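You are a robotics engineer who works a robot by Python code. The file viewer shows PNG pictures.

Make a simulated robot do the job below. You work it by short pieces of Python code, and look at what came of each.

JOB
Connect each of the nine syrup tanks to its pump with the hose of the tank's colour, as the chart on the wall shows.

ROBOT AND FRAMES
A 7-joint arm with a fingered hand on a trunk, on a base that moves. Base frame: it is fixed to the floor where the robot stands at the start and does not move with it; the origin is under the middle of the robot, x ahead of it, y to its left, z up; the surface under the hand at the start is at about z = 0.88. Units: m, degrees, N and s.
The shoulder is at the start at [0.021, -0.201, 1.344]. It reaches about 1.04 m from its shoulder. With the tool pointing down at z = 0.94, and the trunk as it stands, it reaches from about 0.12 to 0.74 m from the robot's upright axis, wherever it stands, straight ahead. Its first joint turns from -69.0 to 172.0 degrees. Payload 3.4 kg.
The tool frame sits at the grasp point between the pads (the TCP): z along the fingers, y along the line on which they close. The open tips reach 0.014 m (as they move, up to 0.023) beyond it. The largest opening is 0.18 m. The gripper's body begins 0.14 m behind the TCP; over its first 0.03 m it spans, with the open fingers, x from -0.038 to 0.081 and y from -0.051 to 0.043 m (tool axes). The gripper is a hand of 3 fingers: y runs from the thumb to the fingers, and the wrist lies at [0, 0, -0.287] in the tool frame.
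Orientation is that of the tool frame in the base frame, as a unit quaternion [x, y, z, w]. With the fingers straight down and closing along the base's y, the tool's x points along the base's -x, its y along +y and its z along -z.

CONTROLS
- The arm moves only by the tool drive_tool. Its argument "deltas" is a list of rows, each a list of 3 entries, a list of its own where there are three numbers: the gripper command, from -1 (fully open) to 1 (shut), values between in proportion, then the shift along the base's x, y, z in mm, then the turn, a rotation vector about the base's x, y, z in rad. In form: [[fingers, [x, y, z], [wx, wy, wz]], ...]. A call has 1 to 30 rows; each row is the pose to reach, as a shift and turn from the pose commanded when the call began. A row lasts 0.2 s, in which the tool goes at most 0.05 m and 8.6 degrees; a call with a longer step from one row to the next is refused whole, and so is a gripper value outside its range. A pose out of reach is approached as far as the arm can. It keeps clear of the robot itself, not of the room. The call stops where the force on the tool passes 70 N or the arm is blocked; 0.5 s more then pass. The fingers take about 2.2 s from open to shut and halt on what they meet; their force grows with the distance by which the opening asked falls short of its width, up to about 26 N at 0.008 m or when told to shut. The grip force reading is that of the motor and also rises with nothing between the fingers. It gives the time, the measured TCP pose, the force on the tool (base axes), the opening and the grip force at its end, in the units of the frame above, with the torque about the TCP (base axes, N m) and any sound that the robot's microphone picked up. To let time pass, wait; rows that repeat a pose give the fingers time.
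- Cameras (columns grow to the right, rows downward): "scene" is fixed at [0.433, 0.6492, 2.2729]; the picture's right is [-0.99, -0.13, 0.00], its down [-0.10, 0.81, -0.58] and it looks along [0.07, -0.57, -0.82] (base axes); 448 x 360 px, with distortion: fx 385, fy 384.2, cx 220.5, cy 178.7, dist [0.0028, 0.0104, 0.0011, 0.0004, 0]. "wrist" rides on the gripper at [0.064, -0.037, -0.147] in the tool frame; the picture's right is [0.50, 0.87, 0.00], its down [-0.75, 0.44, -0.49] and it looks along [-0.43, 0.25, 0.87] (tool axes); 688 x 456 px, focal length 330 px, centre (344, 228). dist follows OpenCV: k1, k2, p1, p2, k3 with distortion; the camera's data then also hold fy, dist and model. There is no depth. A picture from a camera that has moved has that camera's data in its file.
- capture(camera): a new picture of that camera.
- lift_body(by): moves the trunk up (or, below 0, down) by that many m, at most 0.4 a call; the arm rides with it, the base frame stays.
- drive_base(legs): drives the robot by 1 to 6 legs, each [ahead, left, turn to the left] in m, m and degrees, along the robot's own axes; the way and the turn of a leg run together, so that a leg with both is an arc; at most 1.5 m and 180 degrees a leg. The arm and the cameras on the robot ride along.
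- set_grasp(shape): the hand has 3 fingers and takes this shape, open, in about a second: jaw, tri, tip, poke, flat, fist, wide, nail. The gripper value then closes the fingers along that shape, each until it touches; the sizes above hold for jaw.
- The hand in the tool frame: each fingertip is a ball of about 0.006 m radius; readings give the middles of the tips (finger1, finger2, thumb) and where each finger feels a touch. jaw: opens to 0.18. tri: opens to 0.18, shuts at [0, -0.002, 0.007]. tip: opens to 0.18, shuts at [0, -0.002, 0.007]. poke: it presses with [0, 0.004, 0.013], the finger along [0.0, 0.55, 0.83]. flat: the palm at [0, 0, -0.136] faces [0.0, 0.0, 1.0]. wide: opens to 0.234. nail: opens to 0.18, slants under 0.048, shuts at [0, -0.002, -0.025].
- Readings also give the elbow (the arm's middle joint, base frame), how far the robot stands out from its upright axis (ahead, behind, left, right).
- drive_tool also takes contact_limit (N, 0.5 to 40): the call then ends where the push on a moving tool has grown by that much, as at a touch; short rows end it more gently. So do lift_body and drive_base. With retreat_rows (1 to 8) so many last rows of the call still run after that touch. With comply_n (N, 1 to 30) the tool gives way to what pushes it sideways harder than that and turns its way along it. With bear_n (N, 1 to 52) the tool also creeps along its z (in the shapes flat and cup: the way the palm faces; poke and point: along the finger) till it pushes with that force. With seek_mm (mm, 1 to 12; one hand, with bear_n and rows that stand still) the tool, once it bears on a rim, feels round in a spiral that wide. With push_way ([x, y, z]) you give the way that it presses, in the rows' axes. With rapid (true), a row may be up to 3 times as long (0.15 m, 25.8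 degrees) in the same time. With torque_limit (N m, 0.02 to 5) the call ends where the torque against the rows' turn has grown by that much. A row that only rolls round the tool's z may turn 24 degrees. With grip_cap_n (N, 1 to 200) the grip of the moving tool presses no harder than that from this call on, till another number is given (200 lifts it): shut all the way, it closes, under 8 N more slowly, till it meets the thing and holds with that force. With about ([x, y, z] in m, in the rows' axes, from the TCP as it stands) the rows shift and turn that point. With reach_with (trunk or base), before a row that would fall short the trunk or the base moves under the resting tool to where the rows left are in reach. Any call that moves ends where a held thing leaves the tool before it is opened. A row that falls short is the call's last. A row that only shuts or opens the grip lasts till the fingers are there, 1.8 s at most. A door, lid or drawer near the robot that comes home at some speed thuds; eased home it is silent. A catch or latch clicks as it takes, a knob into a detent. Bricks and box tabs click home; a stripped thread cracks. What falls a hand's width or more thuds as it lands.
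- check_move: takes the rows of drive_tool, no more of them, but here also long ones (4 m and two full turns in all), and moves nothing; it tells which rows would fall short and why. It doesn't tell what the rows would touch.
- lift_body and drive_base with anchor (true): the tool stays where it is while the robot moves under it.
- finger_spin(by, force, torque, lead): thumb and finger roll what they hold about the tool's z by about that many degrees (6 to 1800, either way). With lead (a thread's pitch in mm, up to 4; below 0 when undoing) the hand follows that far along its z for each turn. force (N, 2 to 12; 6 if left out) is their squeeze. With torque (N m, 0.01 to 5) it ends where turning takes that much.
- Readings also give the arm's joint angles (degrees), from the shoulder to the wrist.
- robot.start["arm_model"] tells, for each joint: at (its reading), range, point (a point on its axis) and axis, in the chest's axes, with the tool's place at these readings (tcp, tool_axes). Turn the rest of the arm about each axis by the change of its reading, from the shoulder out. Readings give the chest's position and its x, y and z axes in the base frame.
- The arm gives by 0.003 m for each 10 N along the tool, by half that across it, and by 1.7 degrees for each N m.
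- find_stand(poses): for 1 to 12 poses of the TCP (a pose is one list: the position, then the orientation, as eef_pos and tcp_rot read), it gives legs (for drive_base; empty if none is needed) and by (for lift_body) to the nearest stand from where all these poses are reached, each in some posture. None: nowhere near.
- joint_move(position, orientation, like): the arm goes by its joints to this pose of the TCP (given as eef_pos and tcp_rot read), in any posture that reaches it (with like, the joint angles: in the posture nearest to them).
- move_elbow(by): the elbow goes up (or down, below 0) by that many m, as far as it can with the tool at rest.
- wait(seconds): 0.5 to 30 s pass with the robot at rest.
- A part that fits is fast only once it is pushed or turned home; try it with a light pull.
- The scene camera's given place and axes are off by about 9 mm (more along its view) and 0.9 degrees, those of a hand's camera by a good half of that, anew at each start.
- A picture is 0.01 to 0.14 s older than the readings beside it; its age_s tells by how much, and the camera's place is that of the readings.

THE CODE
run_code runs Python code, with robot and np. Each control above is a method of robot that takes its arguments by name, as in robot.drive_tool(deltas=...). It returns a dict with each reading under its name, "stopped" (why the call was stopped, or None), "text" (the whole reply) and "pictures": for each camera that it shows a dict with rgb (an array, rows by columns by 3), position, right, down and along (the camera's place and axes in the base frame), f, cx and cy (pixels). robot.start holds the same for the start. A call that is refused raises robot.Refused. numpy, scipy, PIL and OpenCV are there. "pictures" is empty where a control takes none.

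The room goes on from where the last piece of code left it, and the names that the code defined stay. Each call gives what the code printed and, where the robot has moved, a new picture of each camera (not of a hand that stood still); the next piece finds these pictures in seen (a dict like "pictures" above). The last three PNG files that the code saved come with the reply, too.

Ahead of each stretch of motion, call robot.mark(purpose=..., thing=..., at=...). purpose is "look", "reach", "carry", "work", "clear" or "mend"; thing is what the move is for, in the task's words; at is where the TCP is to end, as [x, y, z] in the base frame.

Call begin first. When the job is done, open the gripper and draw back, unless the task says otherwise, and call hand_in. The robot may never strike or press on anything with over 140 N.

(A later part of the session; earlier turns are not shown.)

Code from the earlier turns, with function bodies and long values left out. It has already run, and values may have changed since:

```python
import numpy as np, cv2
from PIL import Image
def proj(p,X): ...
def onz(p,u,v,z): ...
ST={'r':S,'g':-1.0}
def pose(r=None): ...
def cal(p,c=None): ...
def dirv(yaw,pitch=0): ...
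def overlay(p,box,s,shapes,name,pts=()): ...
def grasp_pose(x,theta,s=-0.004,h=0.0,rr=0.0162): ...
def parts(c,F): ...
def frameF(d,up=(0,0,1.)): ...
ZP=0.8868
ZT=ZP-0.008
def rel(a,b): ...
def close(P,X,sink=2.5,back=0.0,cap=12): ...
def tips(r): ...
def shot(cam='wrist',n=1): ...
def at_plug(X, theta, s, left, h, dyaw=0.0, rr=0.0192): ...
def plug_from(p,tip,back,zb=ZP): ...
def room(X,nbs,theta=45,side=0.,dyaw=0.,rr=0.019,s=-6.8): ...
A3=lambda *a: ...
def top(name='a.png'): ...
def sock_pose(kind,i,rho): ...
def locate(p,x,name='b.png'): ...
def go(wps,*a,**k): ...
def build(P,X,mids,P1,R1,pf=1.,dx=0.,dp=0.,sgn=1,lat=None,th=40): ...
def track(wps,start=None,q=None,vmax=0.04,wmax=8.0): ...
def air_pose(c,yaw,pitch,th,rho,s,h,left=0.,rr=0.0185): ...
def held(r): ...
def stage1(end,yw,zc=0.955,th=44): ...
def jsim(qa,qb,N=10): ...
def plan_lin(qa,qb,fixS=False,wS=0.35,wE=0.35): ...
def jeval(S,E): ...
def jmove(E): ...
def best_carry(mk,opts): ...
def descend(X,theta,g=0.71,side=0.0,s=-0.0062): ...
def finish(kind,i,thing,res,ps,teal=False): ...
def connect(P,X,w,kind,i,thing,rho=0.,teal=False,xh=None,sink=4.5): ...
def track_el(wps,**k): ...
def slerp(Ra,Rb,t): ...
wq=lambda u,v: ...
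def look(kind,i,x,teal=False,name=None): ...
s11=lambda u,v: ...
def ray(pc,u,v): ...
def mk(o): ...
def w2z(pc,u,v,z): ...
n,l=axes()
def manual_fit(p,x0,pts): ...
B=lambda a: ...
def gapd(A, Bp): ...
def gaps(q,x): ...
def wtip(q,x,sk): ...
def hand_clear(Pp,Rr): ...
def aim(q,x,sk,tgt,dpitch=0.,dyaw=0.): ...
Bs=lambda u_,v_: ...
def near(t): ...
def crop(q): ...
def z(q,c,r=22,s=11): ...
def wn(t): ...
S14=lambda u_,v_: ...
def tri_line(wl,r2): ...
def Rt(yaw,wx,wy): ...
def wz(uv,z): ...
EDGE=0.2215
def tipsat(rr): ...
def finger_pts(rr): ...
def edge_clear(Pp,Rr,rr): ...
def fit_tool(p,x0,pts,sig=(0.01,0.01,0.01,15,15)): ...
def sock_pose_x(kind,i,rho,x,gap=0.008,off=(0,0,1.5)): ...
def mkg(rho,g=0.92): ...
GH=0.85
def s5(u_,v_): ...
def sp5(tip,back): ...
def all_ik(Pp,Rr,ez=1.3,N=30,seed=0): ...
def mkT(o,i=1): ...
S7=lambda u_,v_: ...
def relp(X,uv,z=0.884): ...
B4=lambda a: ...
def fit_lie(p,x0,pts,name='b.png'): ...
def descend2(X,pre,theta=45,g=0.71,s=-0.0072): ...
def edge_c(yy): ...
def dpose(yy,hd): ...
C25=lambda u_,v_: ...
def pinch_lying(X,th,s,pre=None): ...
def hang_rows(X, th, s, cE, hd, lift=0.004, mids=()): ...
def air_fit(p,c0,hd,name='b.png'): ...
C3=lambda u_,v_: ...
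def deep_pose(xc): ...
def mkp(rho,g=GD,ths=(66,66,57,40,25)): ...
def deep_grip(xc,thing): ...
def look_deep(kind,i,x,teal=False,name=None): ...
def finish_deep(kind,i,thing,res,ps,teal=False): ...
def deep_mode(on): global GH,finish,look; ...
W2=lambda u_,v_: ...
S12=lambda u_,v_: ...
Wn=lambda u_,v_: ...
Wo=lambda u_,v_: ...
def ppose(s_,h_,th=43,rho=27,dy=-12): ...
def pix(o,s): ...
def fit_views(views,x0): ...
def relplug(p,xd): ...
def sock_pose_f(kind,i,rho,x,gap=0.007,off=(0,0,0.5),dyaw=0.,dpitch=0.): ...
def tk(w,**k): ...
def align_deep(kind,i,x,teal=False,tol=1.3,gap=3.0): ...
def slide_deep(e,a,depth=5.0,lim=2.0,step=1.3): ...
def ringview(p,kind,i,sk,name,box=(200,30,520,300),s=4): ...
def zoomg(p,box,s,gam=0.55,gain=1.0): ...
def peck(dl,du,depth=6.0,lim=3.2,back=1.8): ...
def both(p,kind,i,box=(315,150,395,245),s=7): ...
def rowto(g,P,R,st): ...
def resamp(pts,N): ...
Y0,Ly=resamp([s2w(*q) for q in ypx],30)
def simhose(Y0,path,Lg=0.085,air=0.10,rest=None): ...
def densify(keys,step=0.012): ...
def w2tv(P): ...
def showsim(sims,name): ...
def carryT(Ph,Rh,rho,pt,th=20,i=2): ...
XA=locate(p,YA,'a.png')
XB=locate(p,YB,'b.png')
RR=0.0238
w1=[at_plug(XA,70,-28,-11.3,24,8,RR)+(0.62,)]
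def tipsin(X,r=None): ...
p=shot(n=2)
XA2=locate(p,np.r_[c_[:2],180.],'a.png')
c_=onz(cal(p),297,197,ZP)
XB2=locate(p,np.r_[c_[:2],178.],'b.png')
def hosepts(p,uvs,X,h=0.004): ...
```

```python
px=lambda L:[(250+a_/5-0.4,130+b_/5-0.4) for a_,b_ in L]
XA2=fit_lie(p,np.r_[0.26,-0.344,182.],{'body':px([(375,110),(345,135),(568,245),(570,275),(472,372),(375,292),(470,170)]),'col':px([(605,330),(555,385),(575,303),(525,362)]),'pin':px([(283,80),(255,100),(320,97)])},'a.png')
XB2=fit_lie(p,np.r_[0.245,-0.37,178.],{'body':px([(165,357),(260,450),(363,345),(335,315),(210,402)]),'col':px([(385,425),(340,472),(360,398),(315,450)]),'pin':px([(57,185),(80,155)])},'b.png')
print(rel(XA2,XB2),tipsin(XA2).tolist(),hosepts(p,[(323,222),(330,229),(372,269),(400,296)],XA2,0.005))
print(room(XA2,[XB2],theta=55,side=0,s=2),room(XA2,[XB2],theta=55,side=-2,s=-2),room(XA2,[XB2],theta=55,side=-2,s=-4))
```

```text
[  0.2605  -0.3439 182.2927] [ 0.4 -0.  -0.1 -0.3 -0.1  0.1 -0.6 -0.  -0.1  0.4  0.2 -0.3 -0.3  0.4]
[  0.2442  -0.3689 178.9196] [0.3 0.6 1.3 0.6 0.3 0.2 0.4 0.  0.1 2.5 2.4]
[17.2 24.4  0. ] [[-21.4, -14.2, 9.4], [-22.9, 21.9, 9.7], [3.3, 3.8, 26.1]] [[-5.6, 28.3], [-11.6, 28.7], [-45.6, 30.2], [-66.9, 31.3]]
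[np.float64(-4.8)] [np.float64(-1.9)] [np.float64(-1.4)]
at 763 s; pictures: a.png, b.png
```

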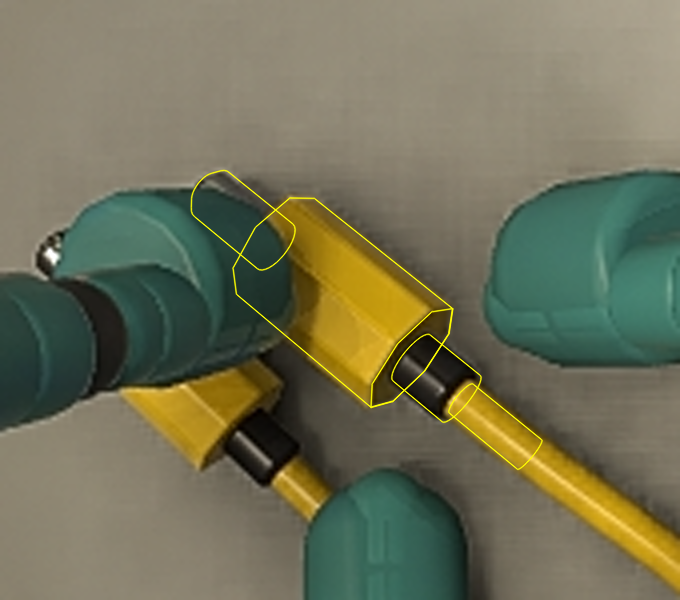

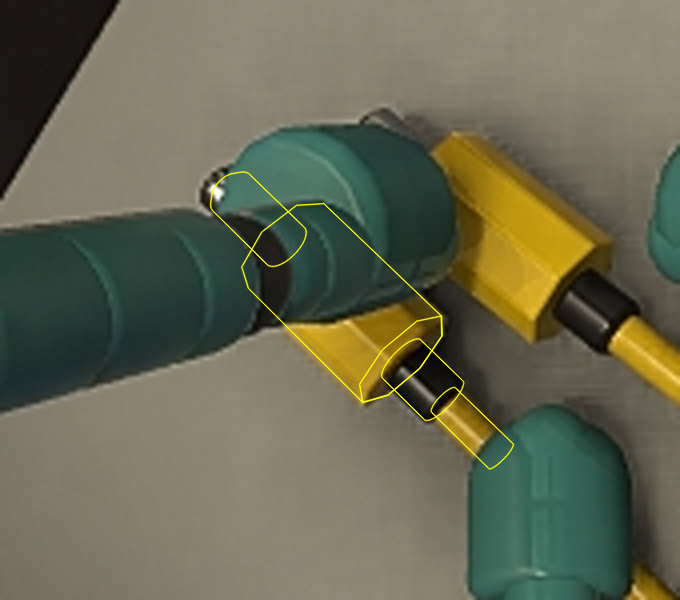

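```python
r=go([at_plug(XA2,57,-20,-0.5,11.5,0,0.0205)+(0.69,),at_plug(XA2,55,-10,-1,11.5,0,0.0192)+(0.71,),at_plug(XA2,55,-3.5,-0.7,11.0,0,0.0192)+(0.71,)],vmax=0.005,wmax=3,contact_limit=5,tag='round');print(tipsin(XA2).tolist())
p=shot(n=2);XA3=locate(p,XA2,'a.png')
```

```text
round t 764.7 pos [0.2591, -0.3421, 0.9002] F [0.7, -0.5, 0.9] w 0.0272 grip 0.1 [] 
[[-2.9, -18.5, 10.1], [-2.3, 16.6, 8.7], [20.9, -1.9, 26.3]]
plug [  0.0042  -0.3707 185.8262] moved [-256.3  -26.9    3.5] rms nan frac 0.00
at 765 s; pictures: scene, wrist, a.png
```

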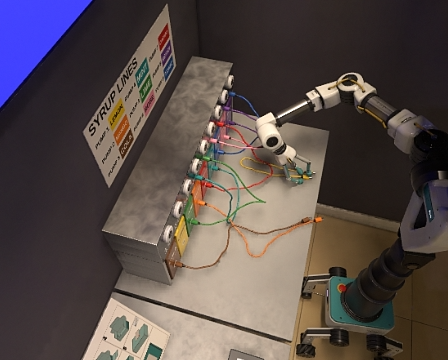

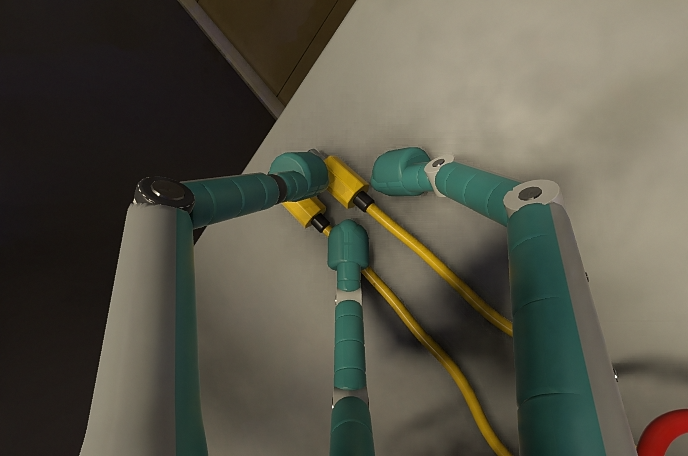

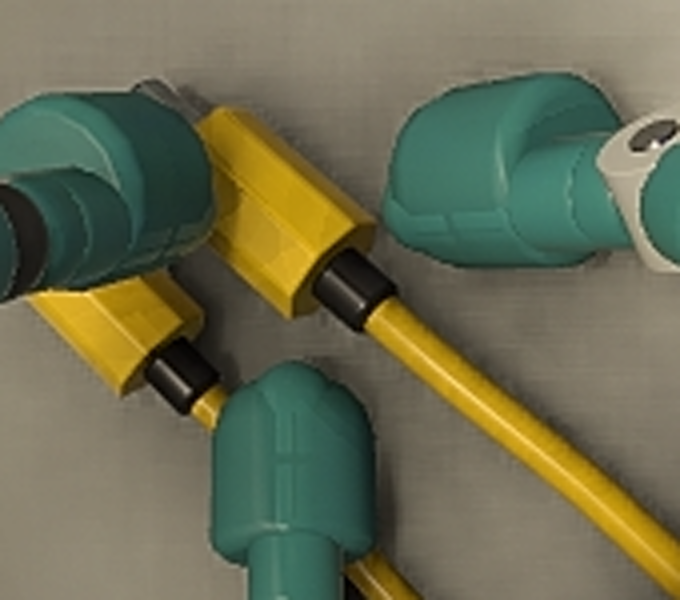

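```python
Image.fromarray(zoomg(p,(250,130,450,310),5,0.7)).save('c.png')
u_=proj(cal(p),np.r_[XA2[:2],ZP])[0].round().astype(int);o_=(max(u_[0]-85,0),max(u_[1]-75,0));print(o_)
px=lambda L:[(o_[0]+a_/4-0.4,o_[1]+b_/4-0.4) for a_,b_ in L]
XA3=fit_lie(p,np.r_[0.242,-0.344,182.],{'body':px([(222,106),(198,125),(373,222),(374,245),(290,318),(208,245),(300,163)]),'col':px([(398,290),(358,332),(380,270),(335,312)]),'pin':px([(152,78),(135,90),(185,92)])},'a.png')
XB3=fit_lie(p,np.r_[0.226,-0.37,178.],{'body':px([(28,298),(120,396),(203,318),(168,272),(75,350),(200,338)]),'col':px([(220,378),(185,415),(200,355),(165,397)])},'b.png')
print(rel(XA3,XB3),tipsin(XA3).tolist(),hosepts(p,[(325,230),(365,272),(400,313)],XA3,0.005))
print([room(XA3,[XB3],theta=55,side=sd,s=s_)[0] for sd,s_ in ((0,2),(0,-3),(-2,-2),(-2,-4))],'edge dist',(XA3[:2]@n[:2]-EDGE)*1000,(XB3[:2]@n[:2]-EDGE)*1000)
```

```text
(np.int64(275), np.int64(129))
[  0.2444  -0.3414 180.1903] [ 0.3  0.2 -0.2 -0.   0.1  0.9 -1.4 -0.1 -0.3  0.6 -0.1  0.  -0.5  0.9]
[  0.2299  -0.3696 179.1005] [ 0.2  0.3  0.2  1.3  0.6  0.1 -0.4 -0.3  0.1  0. ]
[14.5 28.1  0. ] [[-18.4, -16.1, 10.1], [-19.0, 19.0, 8.7], [4.8, 1.4, 26.3]] [[-7.0, 31.5], [-41.8, 32.5], [-71.3, 35.2]]
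[np.float64(-4.0), np.float64(-1.8), np.float64(-0.5), np.float64(0.2)] edge dist 65.89170284113796 55.29911824063852
at 765 s; pictures: c.png, a.png, b.png
```

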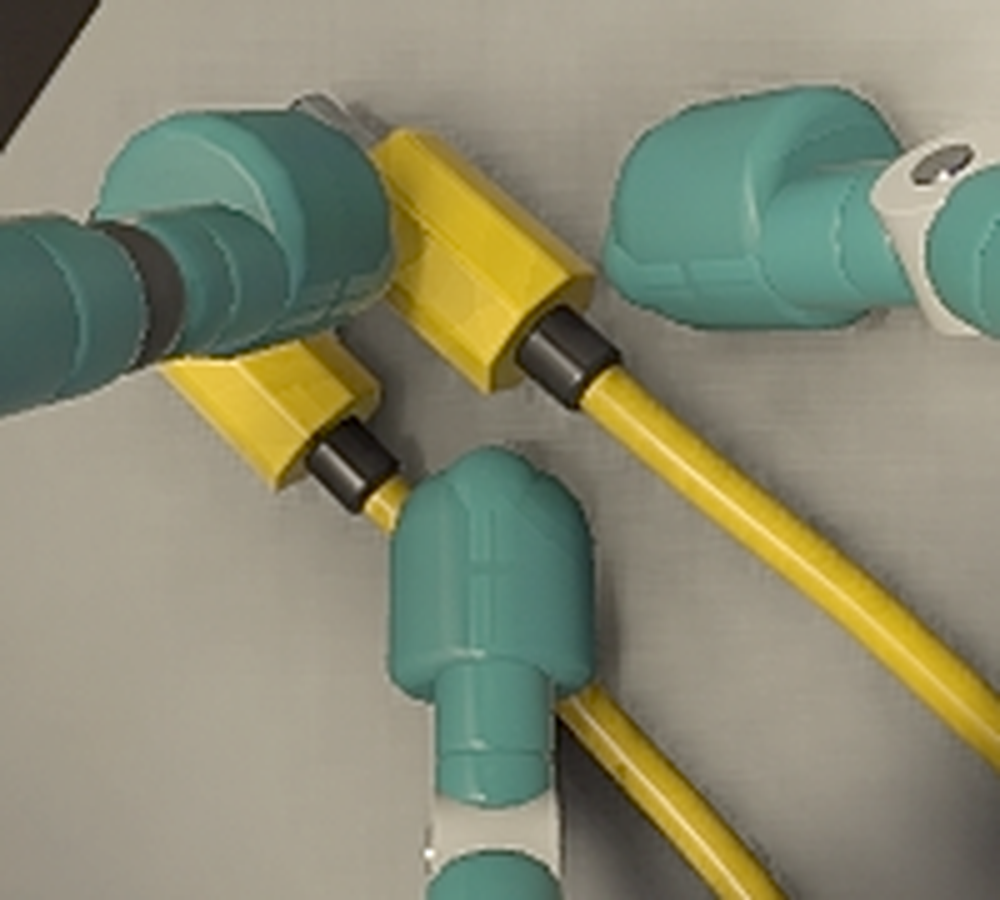

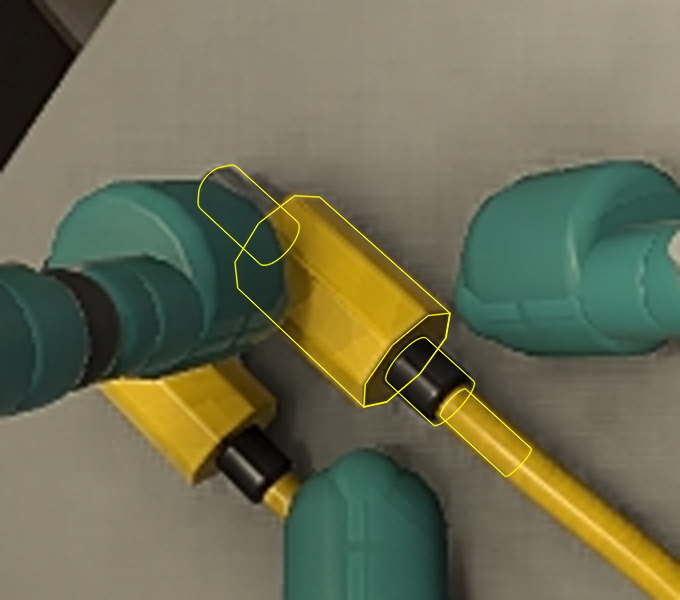

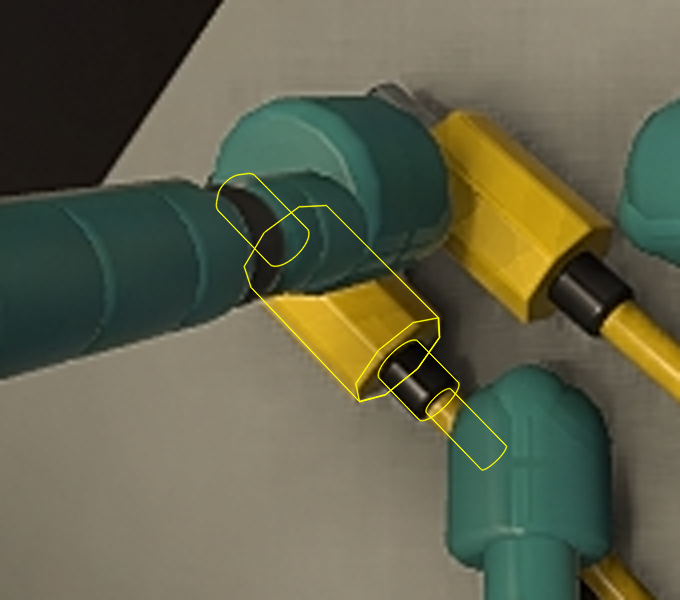

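```python
r=go([at_plug(XA3,55,-18,-1.0,16,0,0.0192)+(0.71,),at_plug(XA3,55,-5,-1.2,16.5,0,0.0192)+(0.71,),at_plug(XA3,55,-4.5,-1.2,14,0,0.0192)+(0.71,)],vmax=0.006,wmax=3,tag='step')
r=go([at_plug(XA3,55,-4.5,-1.0,7,0,0.0192)+(0.71,)],vmax=0.002,ease=False,contact_limit=2.5,tag='touch');print(tipsin(XA3).tolist())
p=shot(n=2);overlay(p,(260,120,440,280),5,list(parts(np.r_[XA3[:2],ZP],frameF(dirv(XA3[2]))).values())+list(parts(np.r_[XB3[:2],ZP],frameF(dirv(XB3[2]))).values()),'a.png')
```

```text
step t 766.4 pos [0.2433, -0.34, 0.9034] F [0.2, 0.5, -0.9] w 0.0272 grip 0.1 [] 
touch t 768.1 pos [0.2444, -0.3397, 0.8987] F [0.4, -0.4, 2.3] w 0.0267 grip 0.2 ['touch: [[0.0155, 0.0122, 0.0154], [-0.0153, 0.012, 0.0144], -]'] STOP: stopped in row 4: the force on the tool changed by as much as was asked; the commanded pose now lies on the ro
[[-3.7, -19.2, 8.5], [-3.4, 15.8, 9.4], [19.5, -1.8, 24.8]]
at 768 s; pictures: scene, wrist, a.png
```

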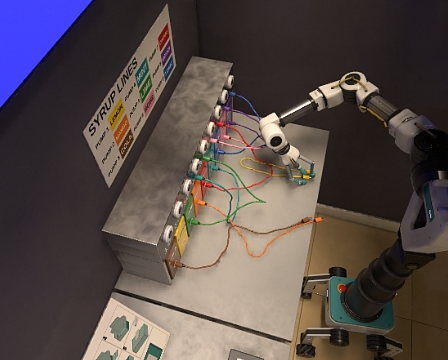

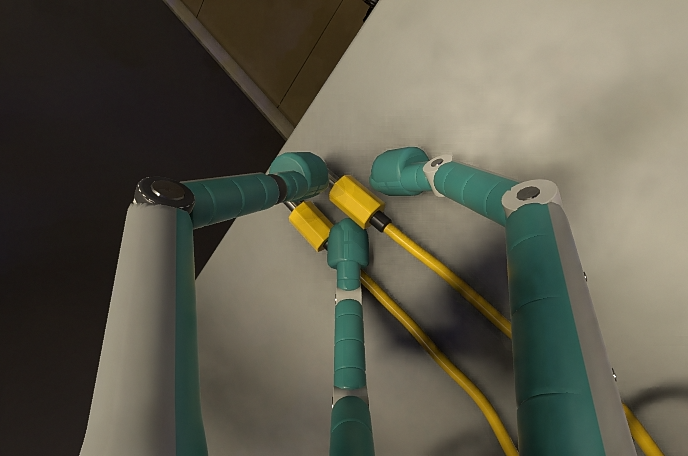

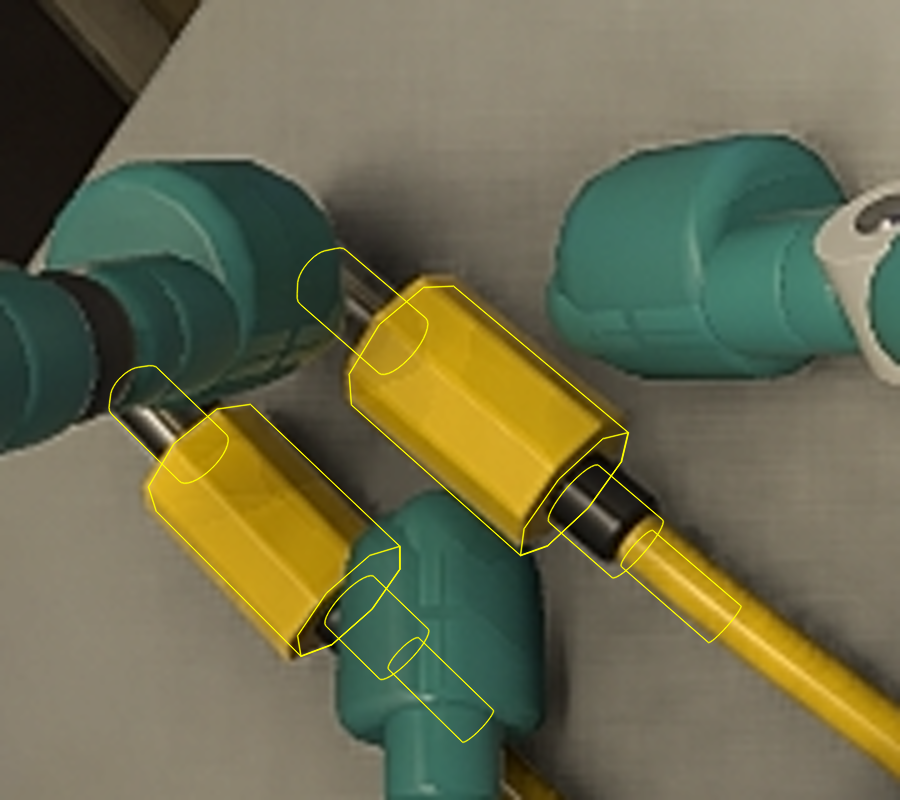

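```python
pS=top('tv.png')
Y1=Y0+np.linspace(0,1,31)[:,None]*(XB3[:2]-Y0[-1])+np.linspace(1,0,31)[:,None]*(XA3[:2]-Y0[0])
# calibration: push one leg 16 mm along itself, how far does the other plug go?
for Lg in (0.08,0.12,0.16,0.22):
    path,idx=densify([(*Y1[0],180,0.0),(Y1[0,0]-0.016,Y1[0,1],180,0.0)],0.004);o=simhose(Y1,path,Lg);print(Lg,((o[-1][-1]-o[0][-1])*1000).round(1))
sims=[]
for Lg in (0.14,0.2):
    keys=[(*Y1[0],180,0.02),(0.133,-0.27,172,0.03),(0.17,-0.15,130,0.12),(0.27,0.0,85,0.14),(0.45,0.08,30,0.14),(0.65,0.058,-8,0.12)]
    path,idx=densify(keys);o=simhose(Y1,path,Lg);sims.append((o,idx));print([((o[k][-1]@n[:2]-EDGE)*1000).round(0) for k in idx],o[-1][-1].round(3))
showsim(sims,'a.png')
```

```text
0.08 [ 1. -0.]
0.12 [ 0.7 -0. ]
0.16 [-0.   0.1]
0.22 [-3.8  0.2]
[np.float64(-7.0), np.float64(-15.0), np.float64(-23.0), np.float64(-16.0), np.float64(20.0)] [ 0.201 -0.322]
[np.float64(-31.0), np.float64(-39.0), np.float64(-46.0), np.float64(-44.0), np.float64(-38.0)] [ 0.161 -0.179]
at 768 s; pictures: tv.png, a.png
```

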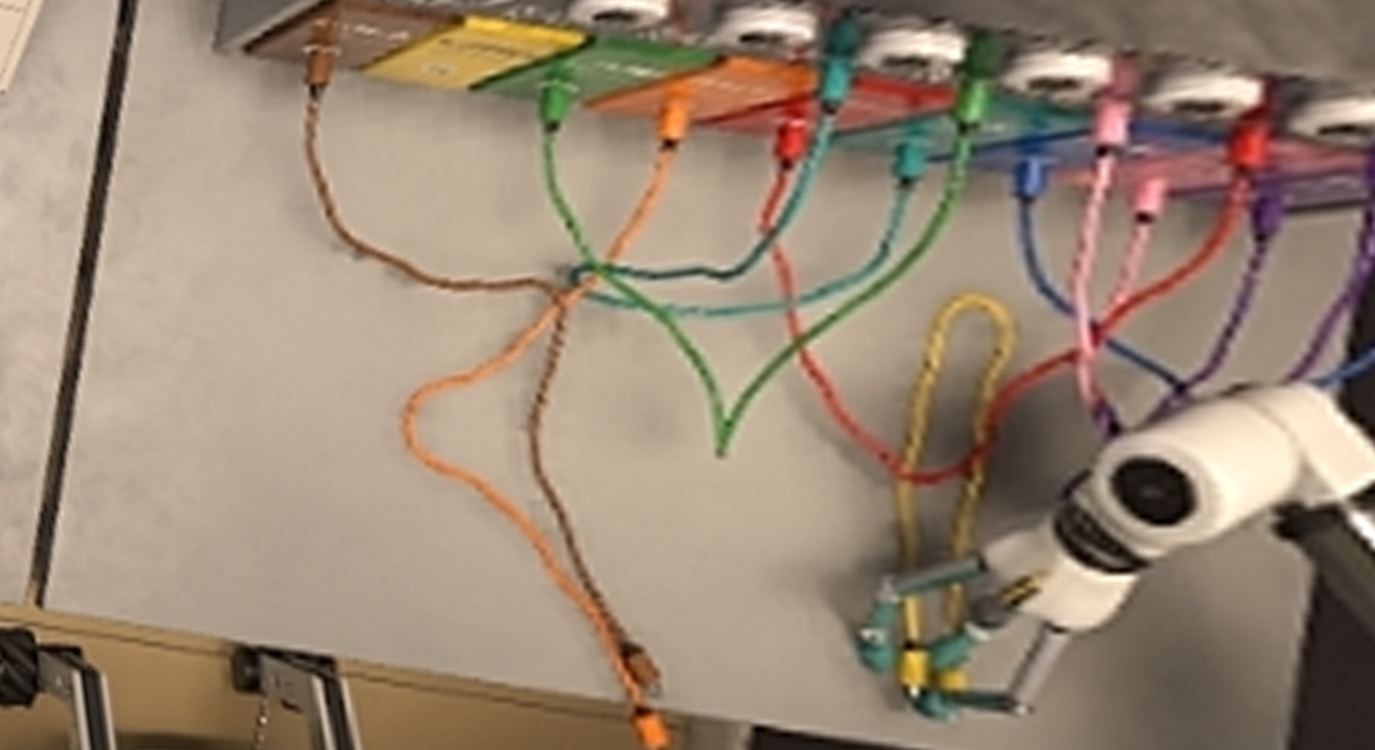

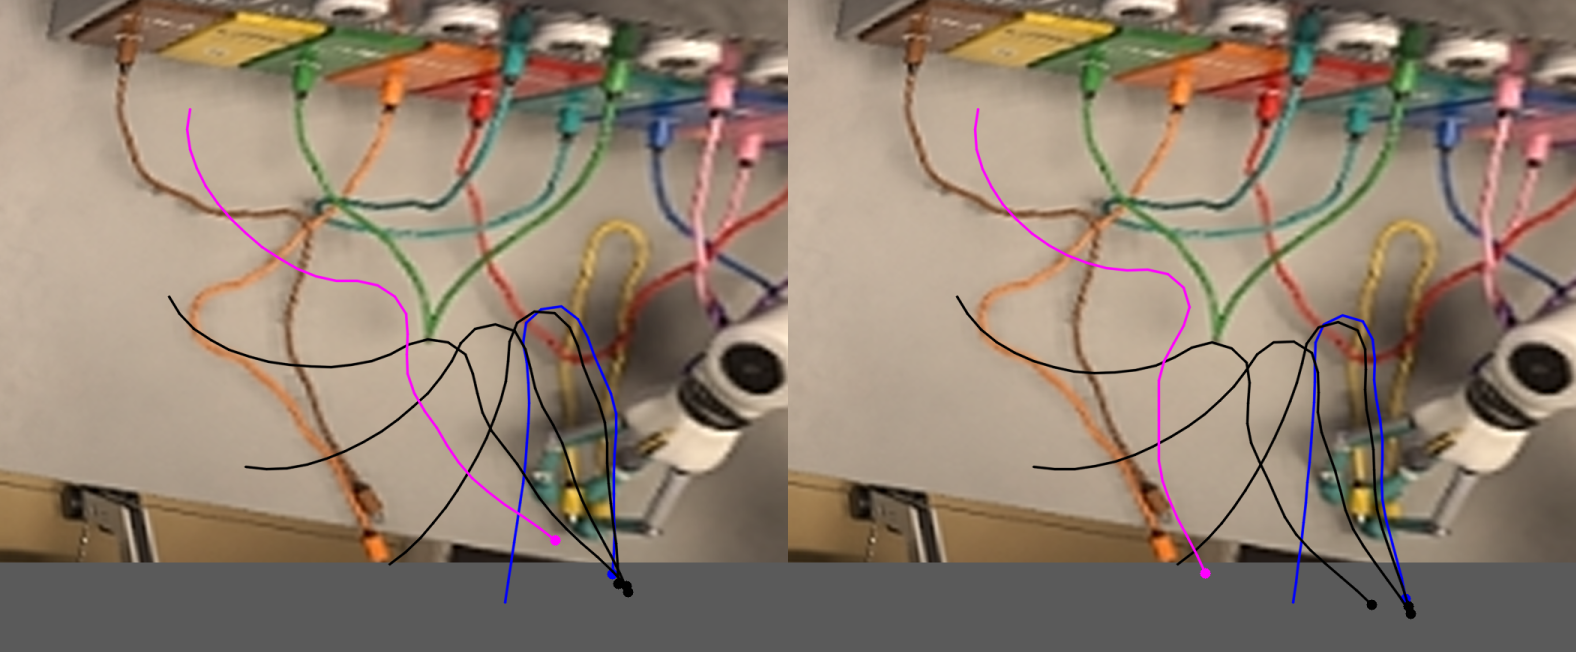

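```python
def edgept(y,over=0.054): return np.array([(EDGE-over+0.1323*y)/0.9912,y])
sims=[]
for keys in ([(*Y1[0],180,0.02),(0.232,-0.29,168,0.03),(0.195,-0.24,160,0.03),(*edgept(-0.215),160,0.03)],[(*Y1[0],180,0.02),(0.245,-0.25,150,0.06),(0.26,-0.1,125,0.08),(0.24,0.0,135,0.06),(*edgept(0.05),150,0.03)]):
    for Lg in (0.14,0.22,0.3):
        path,idx=densify(keys,0.008);o=simhose(Y1,path,Lg);print(Lg,[((o[k][-1]@n[:2]-EDGE)*1000).round(0) for k in idx],o[-1][-1].round(3),o[-1][15].round(3))
        if Lg==0.22: sims.append((o,idx))
showsim(sims,'a.png')
```

```text
0.14 [np.float64(55.0), np.float64(31.0), np.float64(3.0)] [ 0.175 -0.387] [ 0.45  -0.278]
0.22 [np.float64(45.0), np.float64(6.0), np.float64(-29.0)] [ 0.143 -0.383] [ 0.441 -0.299]
0.3 [np.float64(41.0), np.float64(-2.0), np.float64(-53.0)] [ 0.124 -0.349] [ 0.432 -0.32 ]
0.14 [np.float64(54.0), np.float64(30.0), np.float64(26.0), np.float64(28.0)] [ 0.201 -0.384] [ 0.418 -0.155]
0.22 [np.float64(42.0), np.float64(6.0), np.float64(4.0), np.float64(7.0)] [ 0.184 -0.343] [ 0.424 -0.145]
0.3 [np.float64(36.0), np.float64(-27.0), np.float64(-58.0), np.float64(-69.0)] [ 0.129 -0.183] [ 0.434 -0.124]
at 768 s; pictures: a.png
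```

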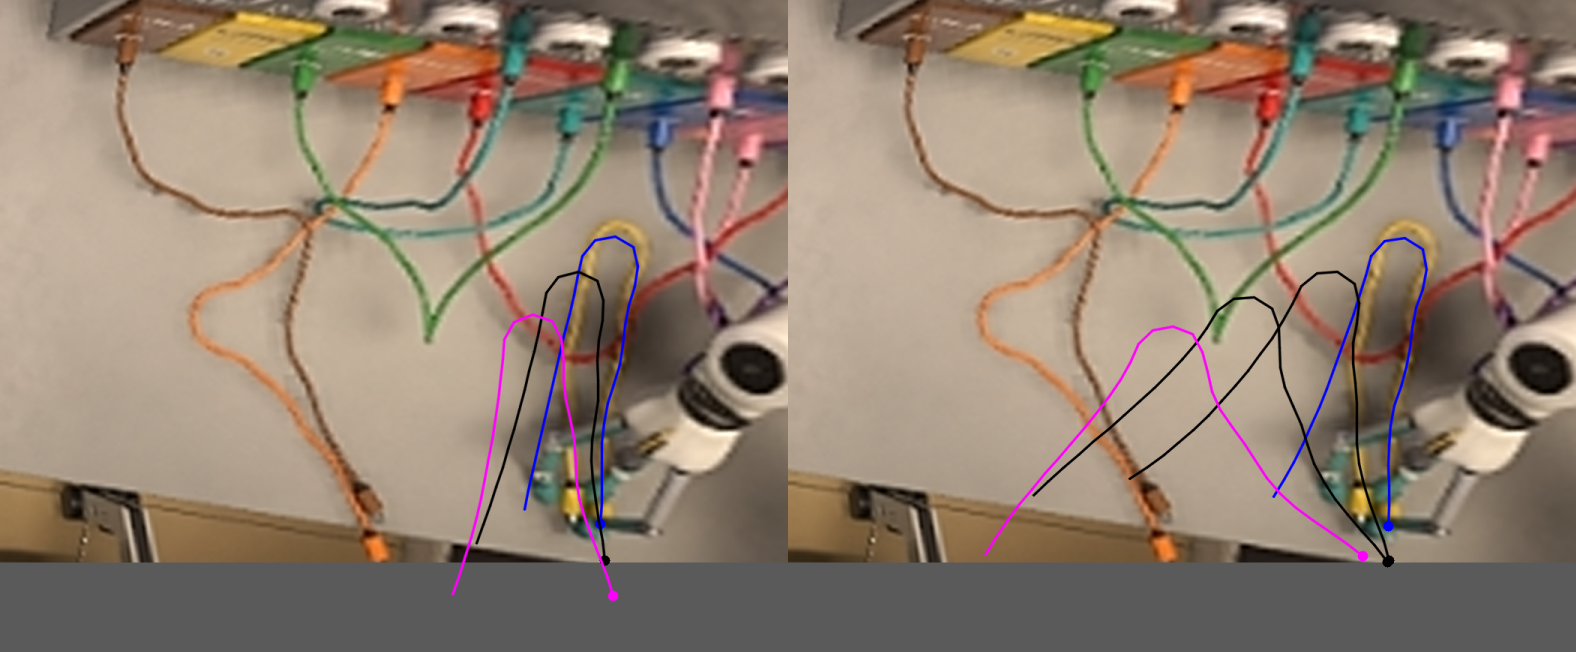

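```python
P,R=grasp_pose(XA3,55,s=-0.003);XA=XA3.copy()
r=close(P,XA,sink=2.0,cap=11)
if held(r):
    p0,R0_=pose();cE=edgept(-0.225)
    robot.mark(purpose='carry',thing='yellow plug to the counter edge, for a deeper grip',at=[cE[0],cE[1],0.885])
    w=[(p0+[0,0.004,0.008],R0_,GH),air_pose(A3(0.232,-0.295,ZP+0.007),170,-1,54,0,-3,0.5,rr=0.0162)+(GH,),air_pose(A3(0.178,-0.245,ZP+0.004),165,-2,54,0,-3,0.5,rr=0.0162)+(GH,)]
    r=go(w,vmax=0.02,wmax=5,tag='drag');tips(r)
p=shot();pS=top('a.png')
```

```text
close t 769.2 pos [0.2438, -0.3415, 0.8987] F [0.1, 0.4, 2.7] w 0.0229 grip 11.4 ['mean force: [-0.29, 0.25, 1.84]', 'touch: [[0.0082, 0.005, 0.0048], [-0.0096, 0.0046, 0.0051], [-0.0008, -0.0091, 0.0087]]'] 
   tips [[12.4, 5.1, 4.6], [-12.8, 5.1, 4.7], [0.6, -11.5, 4.4]] D 16.6
drag t 772.2 pos [0.1794, -0.2463, 0.9012] F [0.4, -0.7, 0.6] w 0.022 grip 11.3 ['touch: [[0.0078, 0.0055, 0.0063], [-0.0084, 0.0048, 0.0049], [-0.0002, -0.0084, 0.0085]]'] 
   tips [[11.8, 4.8, 6.0], [-12.8, 5.1, 4.7], [0.6, -11.5, 4.4]] D 16.4
at 772 s; pictures: scene, wrist, a.png
```

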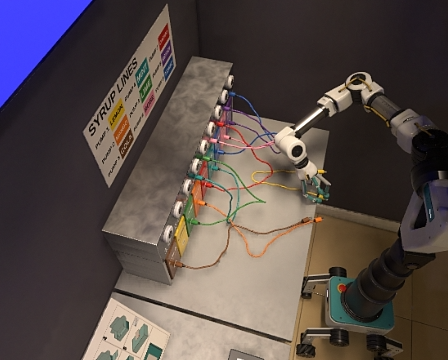

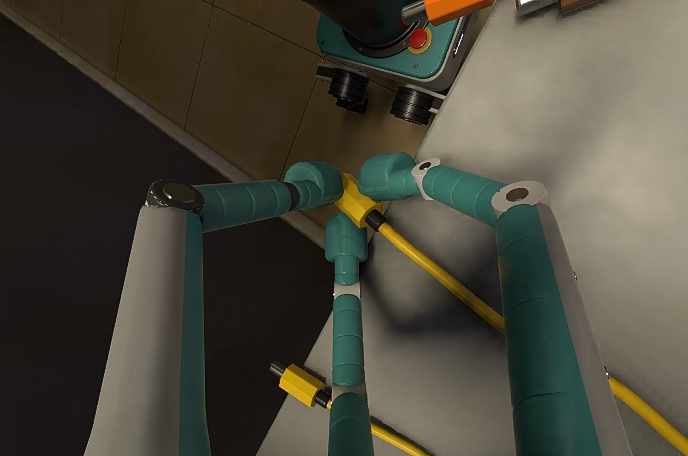

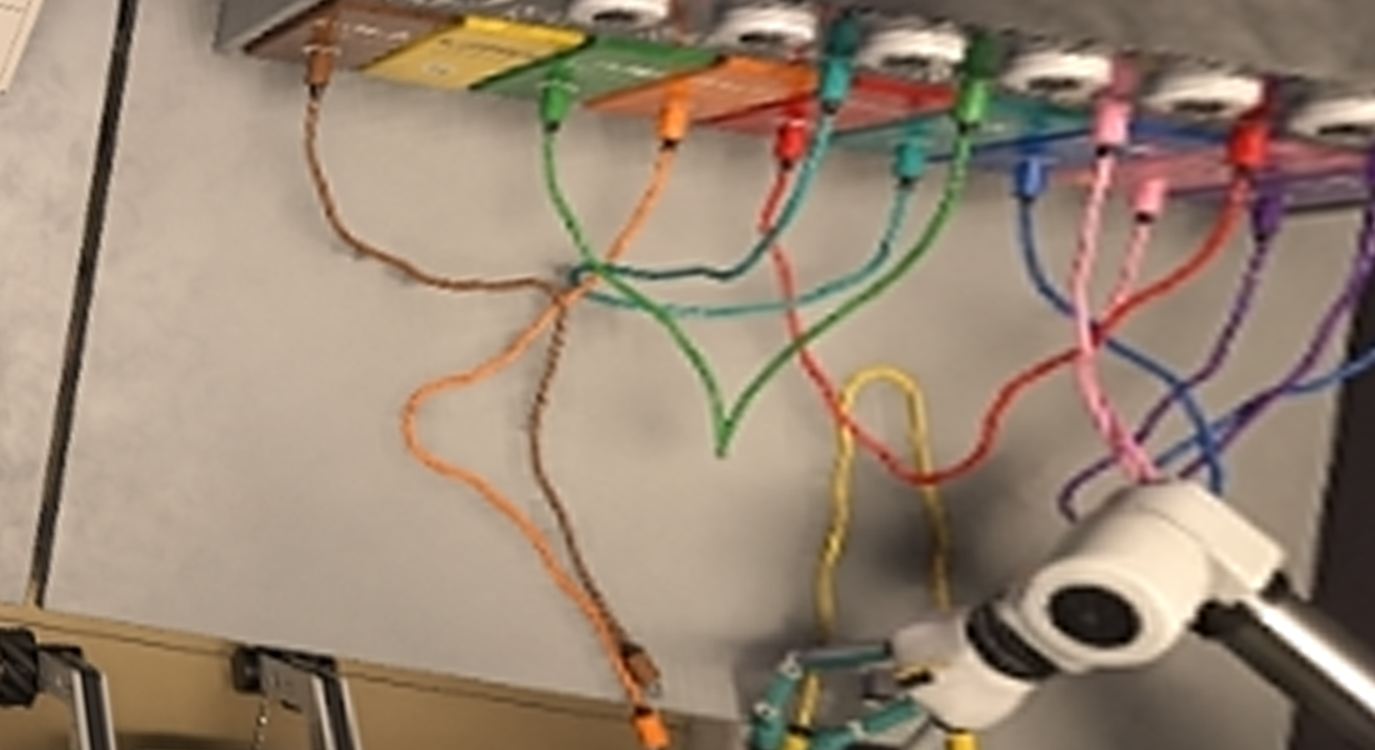

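```python
XBn=plug_from(p,(273,366),(328,404));print(XBn,(XBn[:2]@n[:2]-EDGE)*1000)
path,idx=densify([(*Y1[0],180,0.02),(0.232,-0.295,170,0.03),(0.178,-0.245,165,0.03)],0.008)
keys=[(0.178,-0.245,165,0.03),(0.225,-0.18,150,0.07),(0.29,-0.06,120,0.09),(0.37,0.07,88,0.09),(0.455,0.15,60,0.03)]
p2,i2=densify(keys,0.01);sims=[]
for Lg in (0.2,0.26):
    o=simhose(Y1,path+p2,Lg);print(Lg,o[len(path)][-1].round(3),[((o[len(path)+k][-1]@n[:2]-EDGE)*1000).round(0) for k in i2],o[-1][-1].round(3));sims.append((o,[len(path)]+[len(path)+k for k in i2]))
showsim(sims,'a.png')
p0,R0_=pose()
def apl(x_,y_,h,hd,th=54,rho=0,pt=0): return air_pose(A3(x_,y_,ZP+h),hd,pt,th,rho,-3,0.5,rr=0.0162)+(GH,)
w=[apl(0.205,-0.21,0.028,157),apl(0.245,-0.14,0.04,140),apl(0.29,-0.06,0.04,120,52),apl(0.37,0.07,0.035,88,50),apl(0.44,0.135,0.018,66,50),apl(0.455,0.15,0.004,60,50)]
Q=tk(w,vmax=0.045,wmax=8.5)
```

```text
[  0.1842  -0.3809 184.2698] 11.441045345110783
0.2 [ 0.173 -0.378] [np.float64(1.0), np.float64(-3.0), np.float64(2.0), np.float64(7.0)] [ 0.191 -0.303]
0.26 [ 0.166 -0.371] [np.float64(-6.0), np.float64(-10.0), np.float64(-42.0), np.float64(-67.0)] [ 0.145 -0.083]
err 0.000 n 15 dq [ 2.  5.  1.  2. 11.  6. 16.] margin 24 q6 39..91 elbow z min 1.20 end [ 0.26 -0.34  1.2 ] [  76.   26.  -95.   92. -111.   40.   11.]
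at 772 s; pictures: a.png
```

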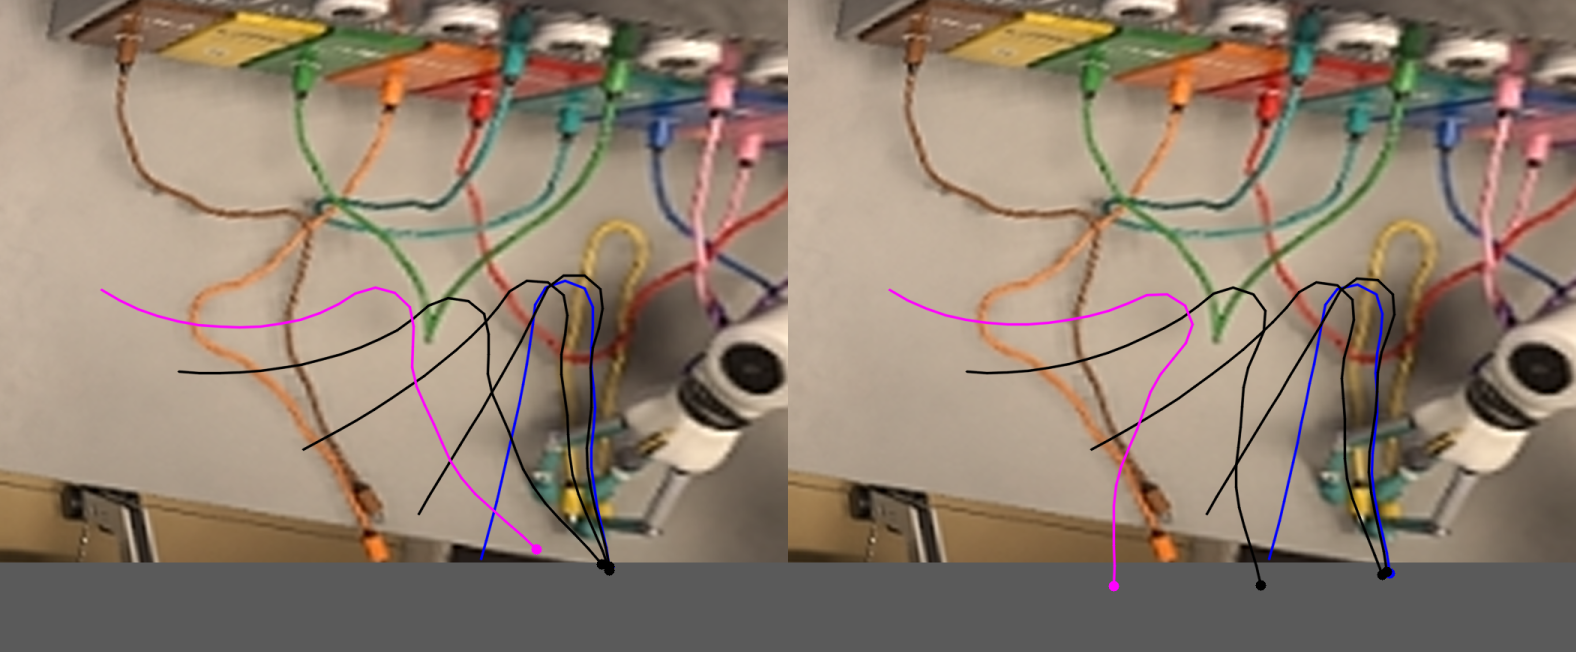

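```python
def wset(rho,pt): return [apl(0.205,-0.21,0.028,157,54,rho*0.2),apl(0.245,-0.14,0.04,140,53,rho*0.6,pt*0.6),apl(0.29,-0.06,0.04,120,50,rho,pt),apl(0.37,0.07,0.038,88,47,rho,pt),apl(0.44,0.135,0.02,66,47,rho*0.4,pt*0.4),apl(0.455,0.15,0.004,60,48)]
def carry2(X,rho,i=2):
    P,R=grasp_pose(X,45,s=-0.0072);P1,R1=sock_pose('tank',i,rho);hd=X[2];m=(P+P1)/2
    return (P,R),build(P,X,[(m[0]+0.0,m[1]+0.035,0.965,(hd-8)/2+3,rho*0.7,0)],P1,R1,sgn=-1,th=40)
for rho,pt in ((0,0),(-20,5),(-25,12)):
    print('set',rho,pt,end=' ');Q=tk(wset(rho,pt),vmax=0.045,wmax=8.5);qe=Q[-1]
    for X in (np.array([0.45,0.15,65.]),np.array([0.39,0.14,100.])):
        P,R=grasp_pose(X,45,s=-0.0072);Q2,_,_=track([(P,R,0.7)],start=wset(rho,pt)[-1][:2],q=qe)
        for r2 in (-15,10):
            st,w2=carry2(X,r2);print('     ',X[2],r2,Q2[-1].round(0),end=' ');tk(w2,start=st,q=Q2[-1],vmax=0.055,wmax=11)
```

```text
set 0 0 err 0.000 n 15 dq [ 2.  5.  2.  2. 13.  7. 18.] margin 24 q6 35..91 elbow z min 1.20 end [ 0.26 -0.35  1.2 ] [  75.   27.  -94.   93. -113.   38.   12.]
      65.0 -15 [  73.   30.  -95.   92. -106.   32.   -0.] err 0.000 n 10 dq [ 7.  3.  9.  6. 17.  7. 18.] margin 0 q6 31..69 elbow z min 1.11 end [ 0.27 -0.28  1.16] [  69.   16.  -79.   82. -164.   68.   90.]
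      65.0 10 [  73.   30.  -95.   92. -106.   32.   -0.] err 0.000 n 10 dq [ 5.  5.  9. 10. 20. 10. 19.] margin 0 q6 31..83 elbow z min 1.14 end [ 0.28 -0.2   1.18] [  73.    4.  -83.   71. -164.   81.   73.]
      100.0 -15 [ 64.  29. -85.  81. -71.  52. -65.] err 0.000 n 13 dq [ 9.  4. 10.  7. 18.  9. 22.] margin 0 q6 28..69 elbow z min 1.10 end [ 0.27 -0.28  1.16] [  69.   16.  -79.   82. -164.   68.   90.]
      100.0 10 [ 64.  29. -85.  81. -71.  52. -65.] err 0.000 n 13 dq [ 9.  6. 11. 11. 19. 10. 22.] margin 0 q6 33..83 elbow z min 1.10 end [ 0.28 -0.2   1.18] [  73.    4.  -83.   71. -164.   81.   73.]
set -20 5 err 0.000 n 17 dq [ 5.  5.  5.  4. 22.  9. 25.] margin 22 q6 29..93 elbow z min 1.17 end [ 0.27 -0.34  1.23] [  81.   26. -102.   93. -111.   33.   16.]
      65.0 -15 [  79.   29. -103.   92. -103.   27.    3.] err 0.000 n 10 dq [ 7.  3. 11.  6. 19.  8. 19.] margin 0 q6 27..69 elbow z min 1.12 end [ 0.27 -0.28  1.16] [  69.   16.  -79.   82. -164.   68.   90.]
      65.0 10 [  79.   29. -103.   92. -103.   27.    3.] err 0.000 n 10 dq [ 6.  5. 11. 10. 21. 11. 20.] margin 0 q6 27..83 elbow z min 1.16 end [ 0.28 -0.2   1.18] [  73.    4.  -83.   71. -164.   81.   73.]
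      100.0 -15 [ 67.  29. -89.  81. -68.  50. -66.] err 0.000 n 13 dq [ 9.  4. 10.  7. 21.  9. 24.] margin 0 q6 23..69 elbow z min 1.12 end [ 0.27 -0.28  1.16] [  69.   16.  -79.   82. -164.   68.   90.]
      100.0 10 [ 67.  29. -89.  81. -68.  50. -66.] err 0.000 n 13 dq [ 6.  6.  8. 11. 21. 10. 25.] margin 0 q6 29..83 elbow z min 1.12 end [ 0.28 -0.2   1.18] [  73.    4.  -83.   71. -164.   81.   73.]
set -25 12 err 0.000 n 18 dq [ 8.  5.  9.  6. 25. 10. 29.] margin 20 q6 22..95 elbow z min 1.15 end [ 0.27 -0.34  1.25] [  85.   25. -107.   92. -110.   30.   18.]
      65.0 -15 [  83.   28. -108.   92. -102.   24.    4.] err 0.000 n 10 dq [ 7.  4. 12.  6. 19.  9. 19.] margin 0 q6 24..69 elbow z min 1.13 end [ 0.27 -0.28  1.16] [  69.   16.  -79.   82. -164.   68.   90.]
      65.0 10 [  83.   28. -108.   92. -102.   24.    4.] err 0.000 n 10 dq [ 7.  5. 12. 10. 22. 11. 20.] margin 0 q6 24..83 elbow z min 1.17 end [ 0.28 -0.2   1.18] [  73.    4.  -83.   71. -164.   81.   73.]
      100.0 -15 [ 68.  29. -92.  81. -66.  48. -67.] err 0.000 n 13 dq [ 8.  4.  9.  7. 23. 10. 26.] margin 0 q6 20..69 elbow z min 1.12 end [ 0.27 -0.28  1.16] [  69.   16.  -79.   82. -164.   68.   90.]
      100.0 10 [ 68.  29. -92.  81. -66.  48. -67.] err 0.000 n 13 dq [ 5.  6.  9. 11. 23. 10. 27.] margin 0 q6 27..83 elbow z min 1.13 end [ 0.28 -0.2   1.18] [  73.    4.  -83.   71. -164.   81.   73.]
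at 772 s; pictures: none, as the robot has not moved
```

```python
def wset(rho,pt,hd=50,hh=0.06): return [apl(0.205,-0.21,0.03,157,54,rho*0.2,pt*0.2),apl(0.245,-0.13,hh*0.9,138,54,rho*0.6,pt*0.65),apl(0.295,-0.04,hh,114,54,rho,pt),apl(0.365,0.065,hh,84,54,rho,pt),apl(0.435,0.13,hh*0.6,hd+6,54,rho*0.7,pt*0.7),apl(0.46,0.15,0.004,hd,50,0,3)]
for rho,pt,hd in ((-20,20,50),(-20,28,50),(-30,20,50),(-10,28,45),(-20,20,38),(-30,14,38),(0,30,40),(-25,25,42)):
    print('set',rho,pt,hd,end=' ');Q=tk(wset(rho,pt,hd),vmax=0.05,wmax=8.5)
```

```text
set -20 20 50 err 0.000 n 18 dq [ 9.  5. 12.  6. 37. 12. 40.] margin 20 q6 15..95 elbow z min 1.17 end [ 0.27 -0.34  1.23] [  80.   25. -100.   97. -128.   40.   39.]
set -20 28 50 err 0.000 n 19 dq [15. 12. 19.  6. 19. 17. 12.] margin 0 q6 -24..96 elbow z min 1.14 end [ 0.29 -0.26  1.37] [ 105.   11. -147.  106.   -3.  -24.  -56.]
set -30 20 50 err 0.000 n 20 dq [11.  6. 13.  6. 37. 13. 38.] margin 17 q6 14..98 elbow z min 1.16 end [ 0.28 -0.33  1.24] [  83.   24. -104.   97. -128.   38.   43.]
set -10 28 45 err 0.000 n 19 dq [13. 11. 17.  6. 14. 17. 12.] margin 0 q6 -30..94 elbow z min 1.15 end [ 0.29 -0.24  1.37] [ 105.    9. -147.  108.    2.  -30.  -55.]
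set -20 20 38 err 0.000 n 20 dq [16. 12. 22.  6. 25. 19. 18.] margin 0 q6 -37..95 elbow z min 1.17 end [ 0.29 -0.22  1.37] [ 106.    6. -147.  110.    8.  -37.  -52.]
set -30 14 38 err 0.000 n 21 dq [10.  6. 12.  5. 37. 12. 37.] margin 19 q6 15..96 elbow z min 1.17 end [ 0.28 -0.31  1.22] [  79.   21.  -98.  101. -140.   52.   59.]
set 0 30 40 err 0.000 n 20 dq [10.  6. 16.  6. 54. 14. 58.] margin 15 q6 10..93 elbow z min 1.07 end [ 0.21 -0.32  1.07] [  51.   22.  -65.  102. -145.   65.   30.]
set -25 25 42 err 0.000 n 20 dq [14. 12. 20.  6. 22. 18. 16.] margin 0 q6 -33..97 elbow z min 1.15 end [ 0.29 -0.24  1.37] [ 106.    8. -147.  109.    5.  -33.  -54.]
at 772 s; pictures: none, as the robot has not moved
```

```python
w=[apl(0.205,-0.21,0.028,157),apl(0.245,-0.14,0.04,140,53),apl(0.29,-0.06,0.04,120,51),apl(0.37,0.07,0.036,88,49),apl(0.44,0.135,0.018,68,48),apl(0.455,0.15,0.004,63,48)]
robot.mark(purpose='carry',thing='yellow lemon hose plug toward the lemon tank',at=w[-1][0].tolist())
r=go(w,vmax=0.045,wmax=8.5,tag='carry');tips(r);print(r['joint angles'],r['elbow'])
p=shot();pS=top('a.png')
```

```text
carry t 775.6 pos [0.4535, 0.1478, 0.901] F [-0.1, -0.3, 0.5] w 0.0209 grip 10.9 ['touch: [[0.008, 0.0053, 0.0046], [-0.0087, 0.0053, 0.0057], [-0.001, -0.0049, 0.0074]]'] 
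   tips [[11.0, 5.4, 4.7], [-13.0, 4.8, 6.0], [0.2, -9.5, 3.3]] D 14.6
[80.1, 26.7, -101.5, 91.6, -105.3, 32.4, 7.4] [0.2643, -0.3426, 1.2257]
at 776 s; pictures: scene, wrist, a.png
```

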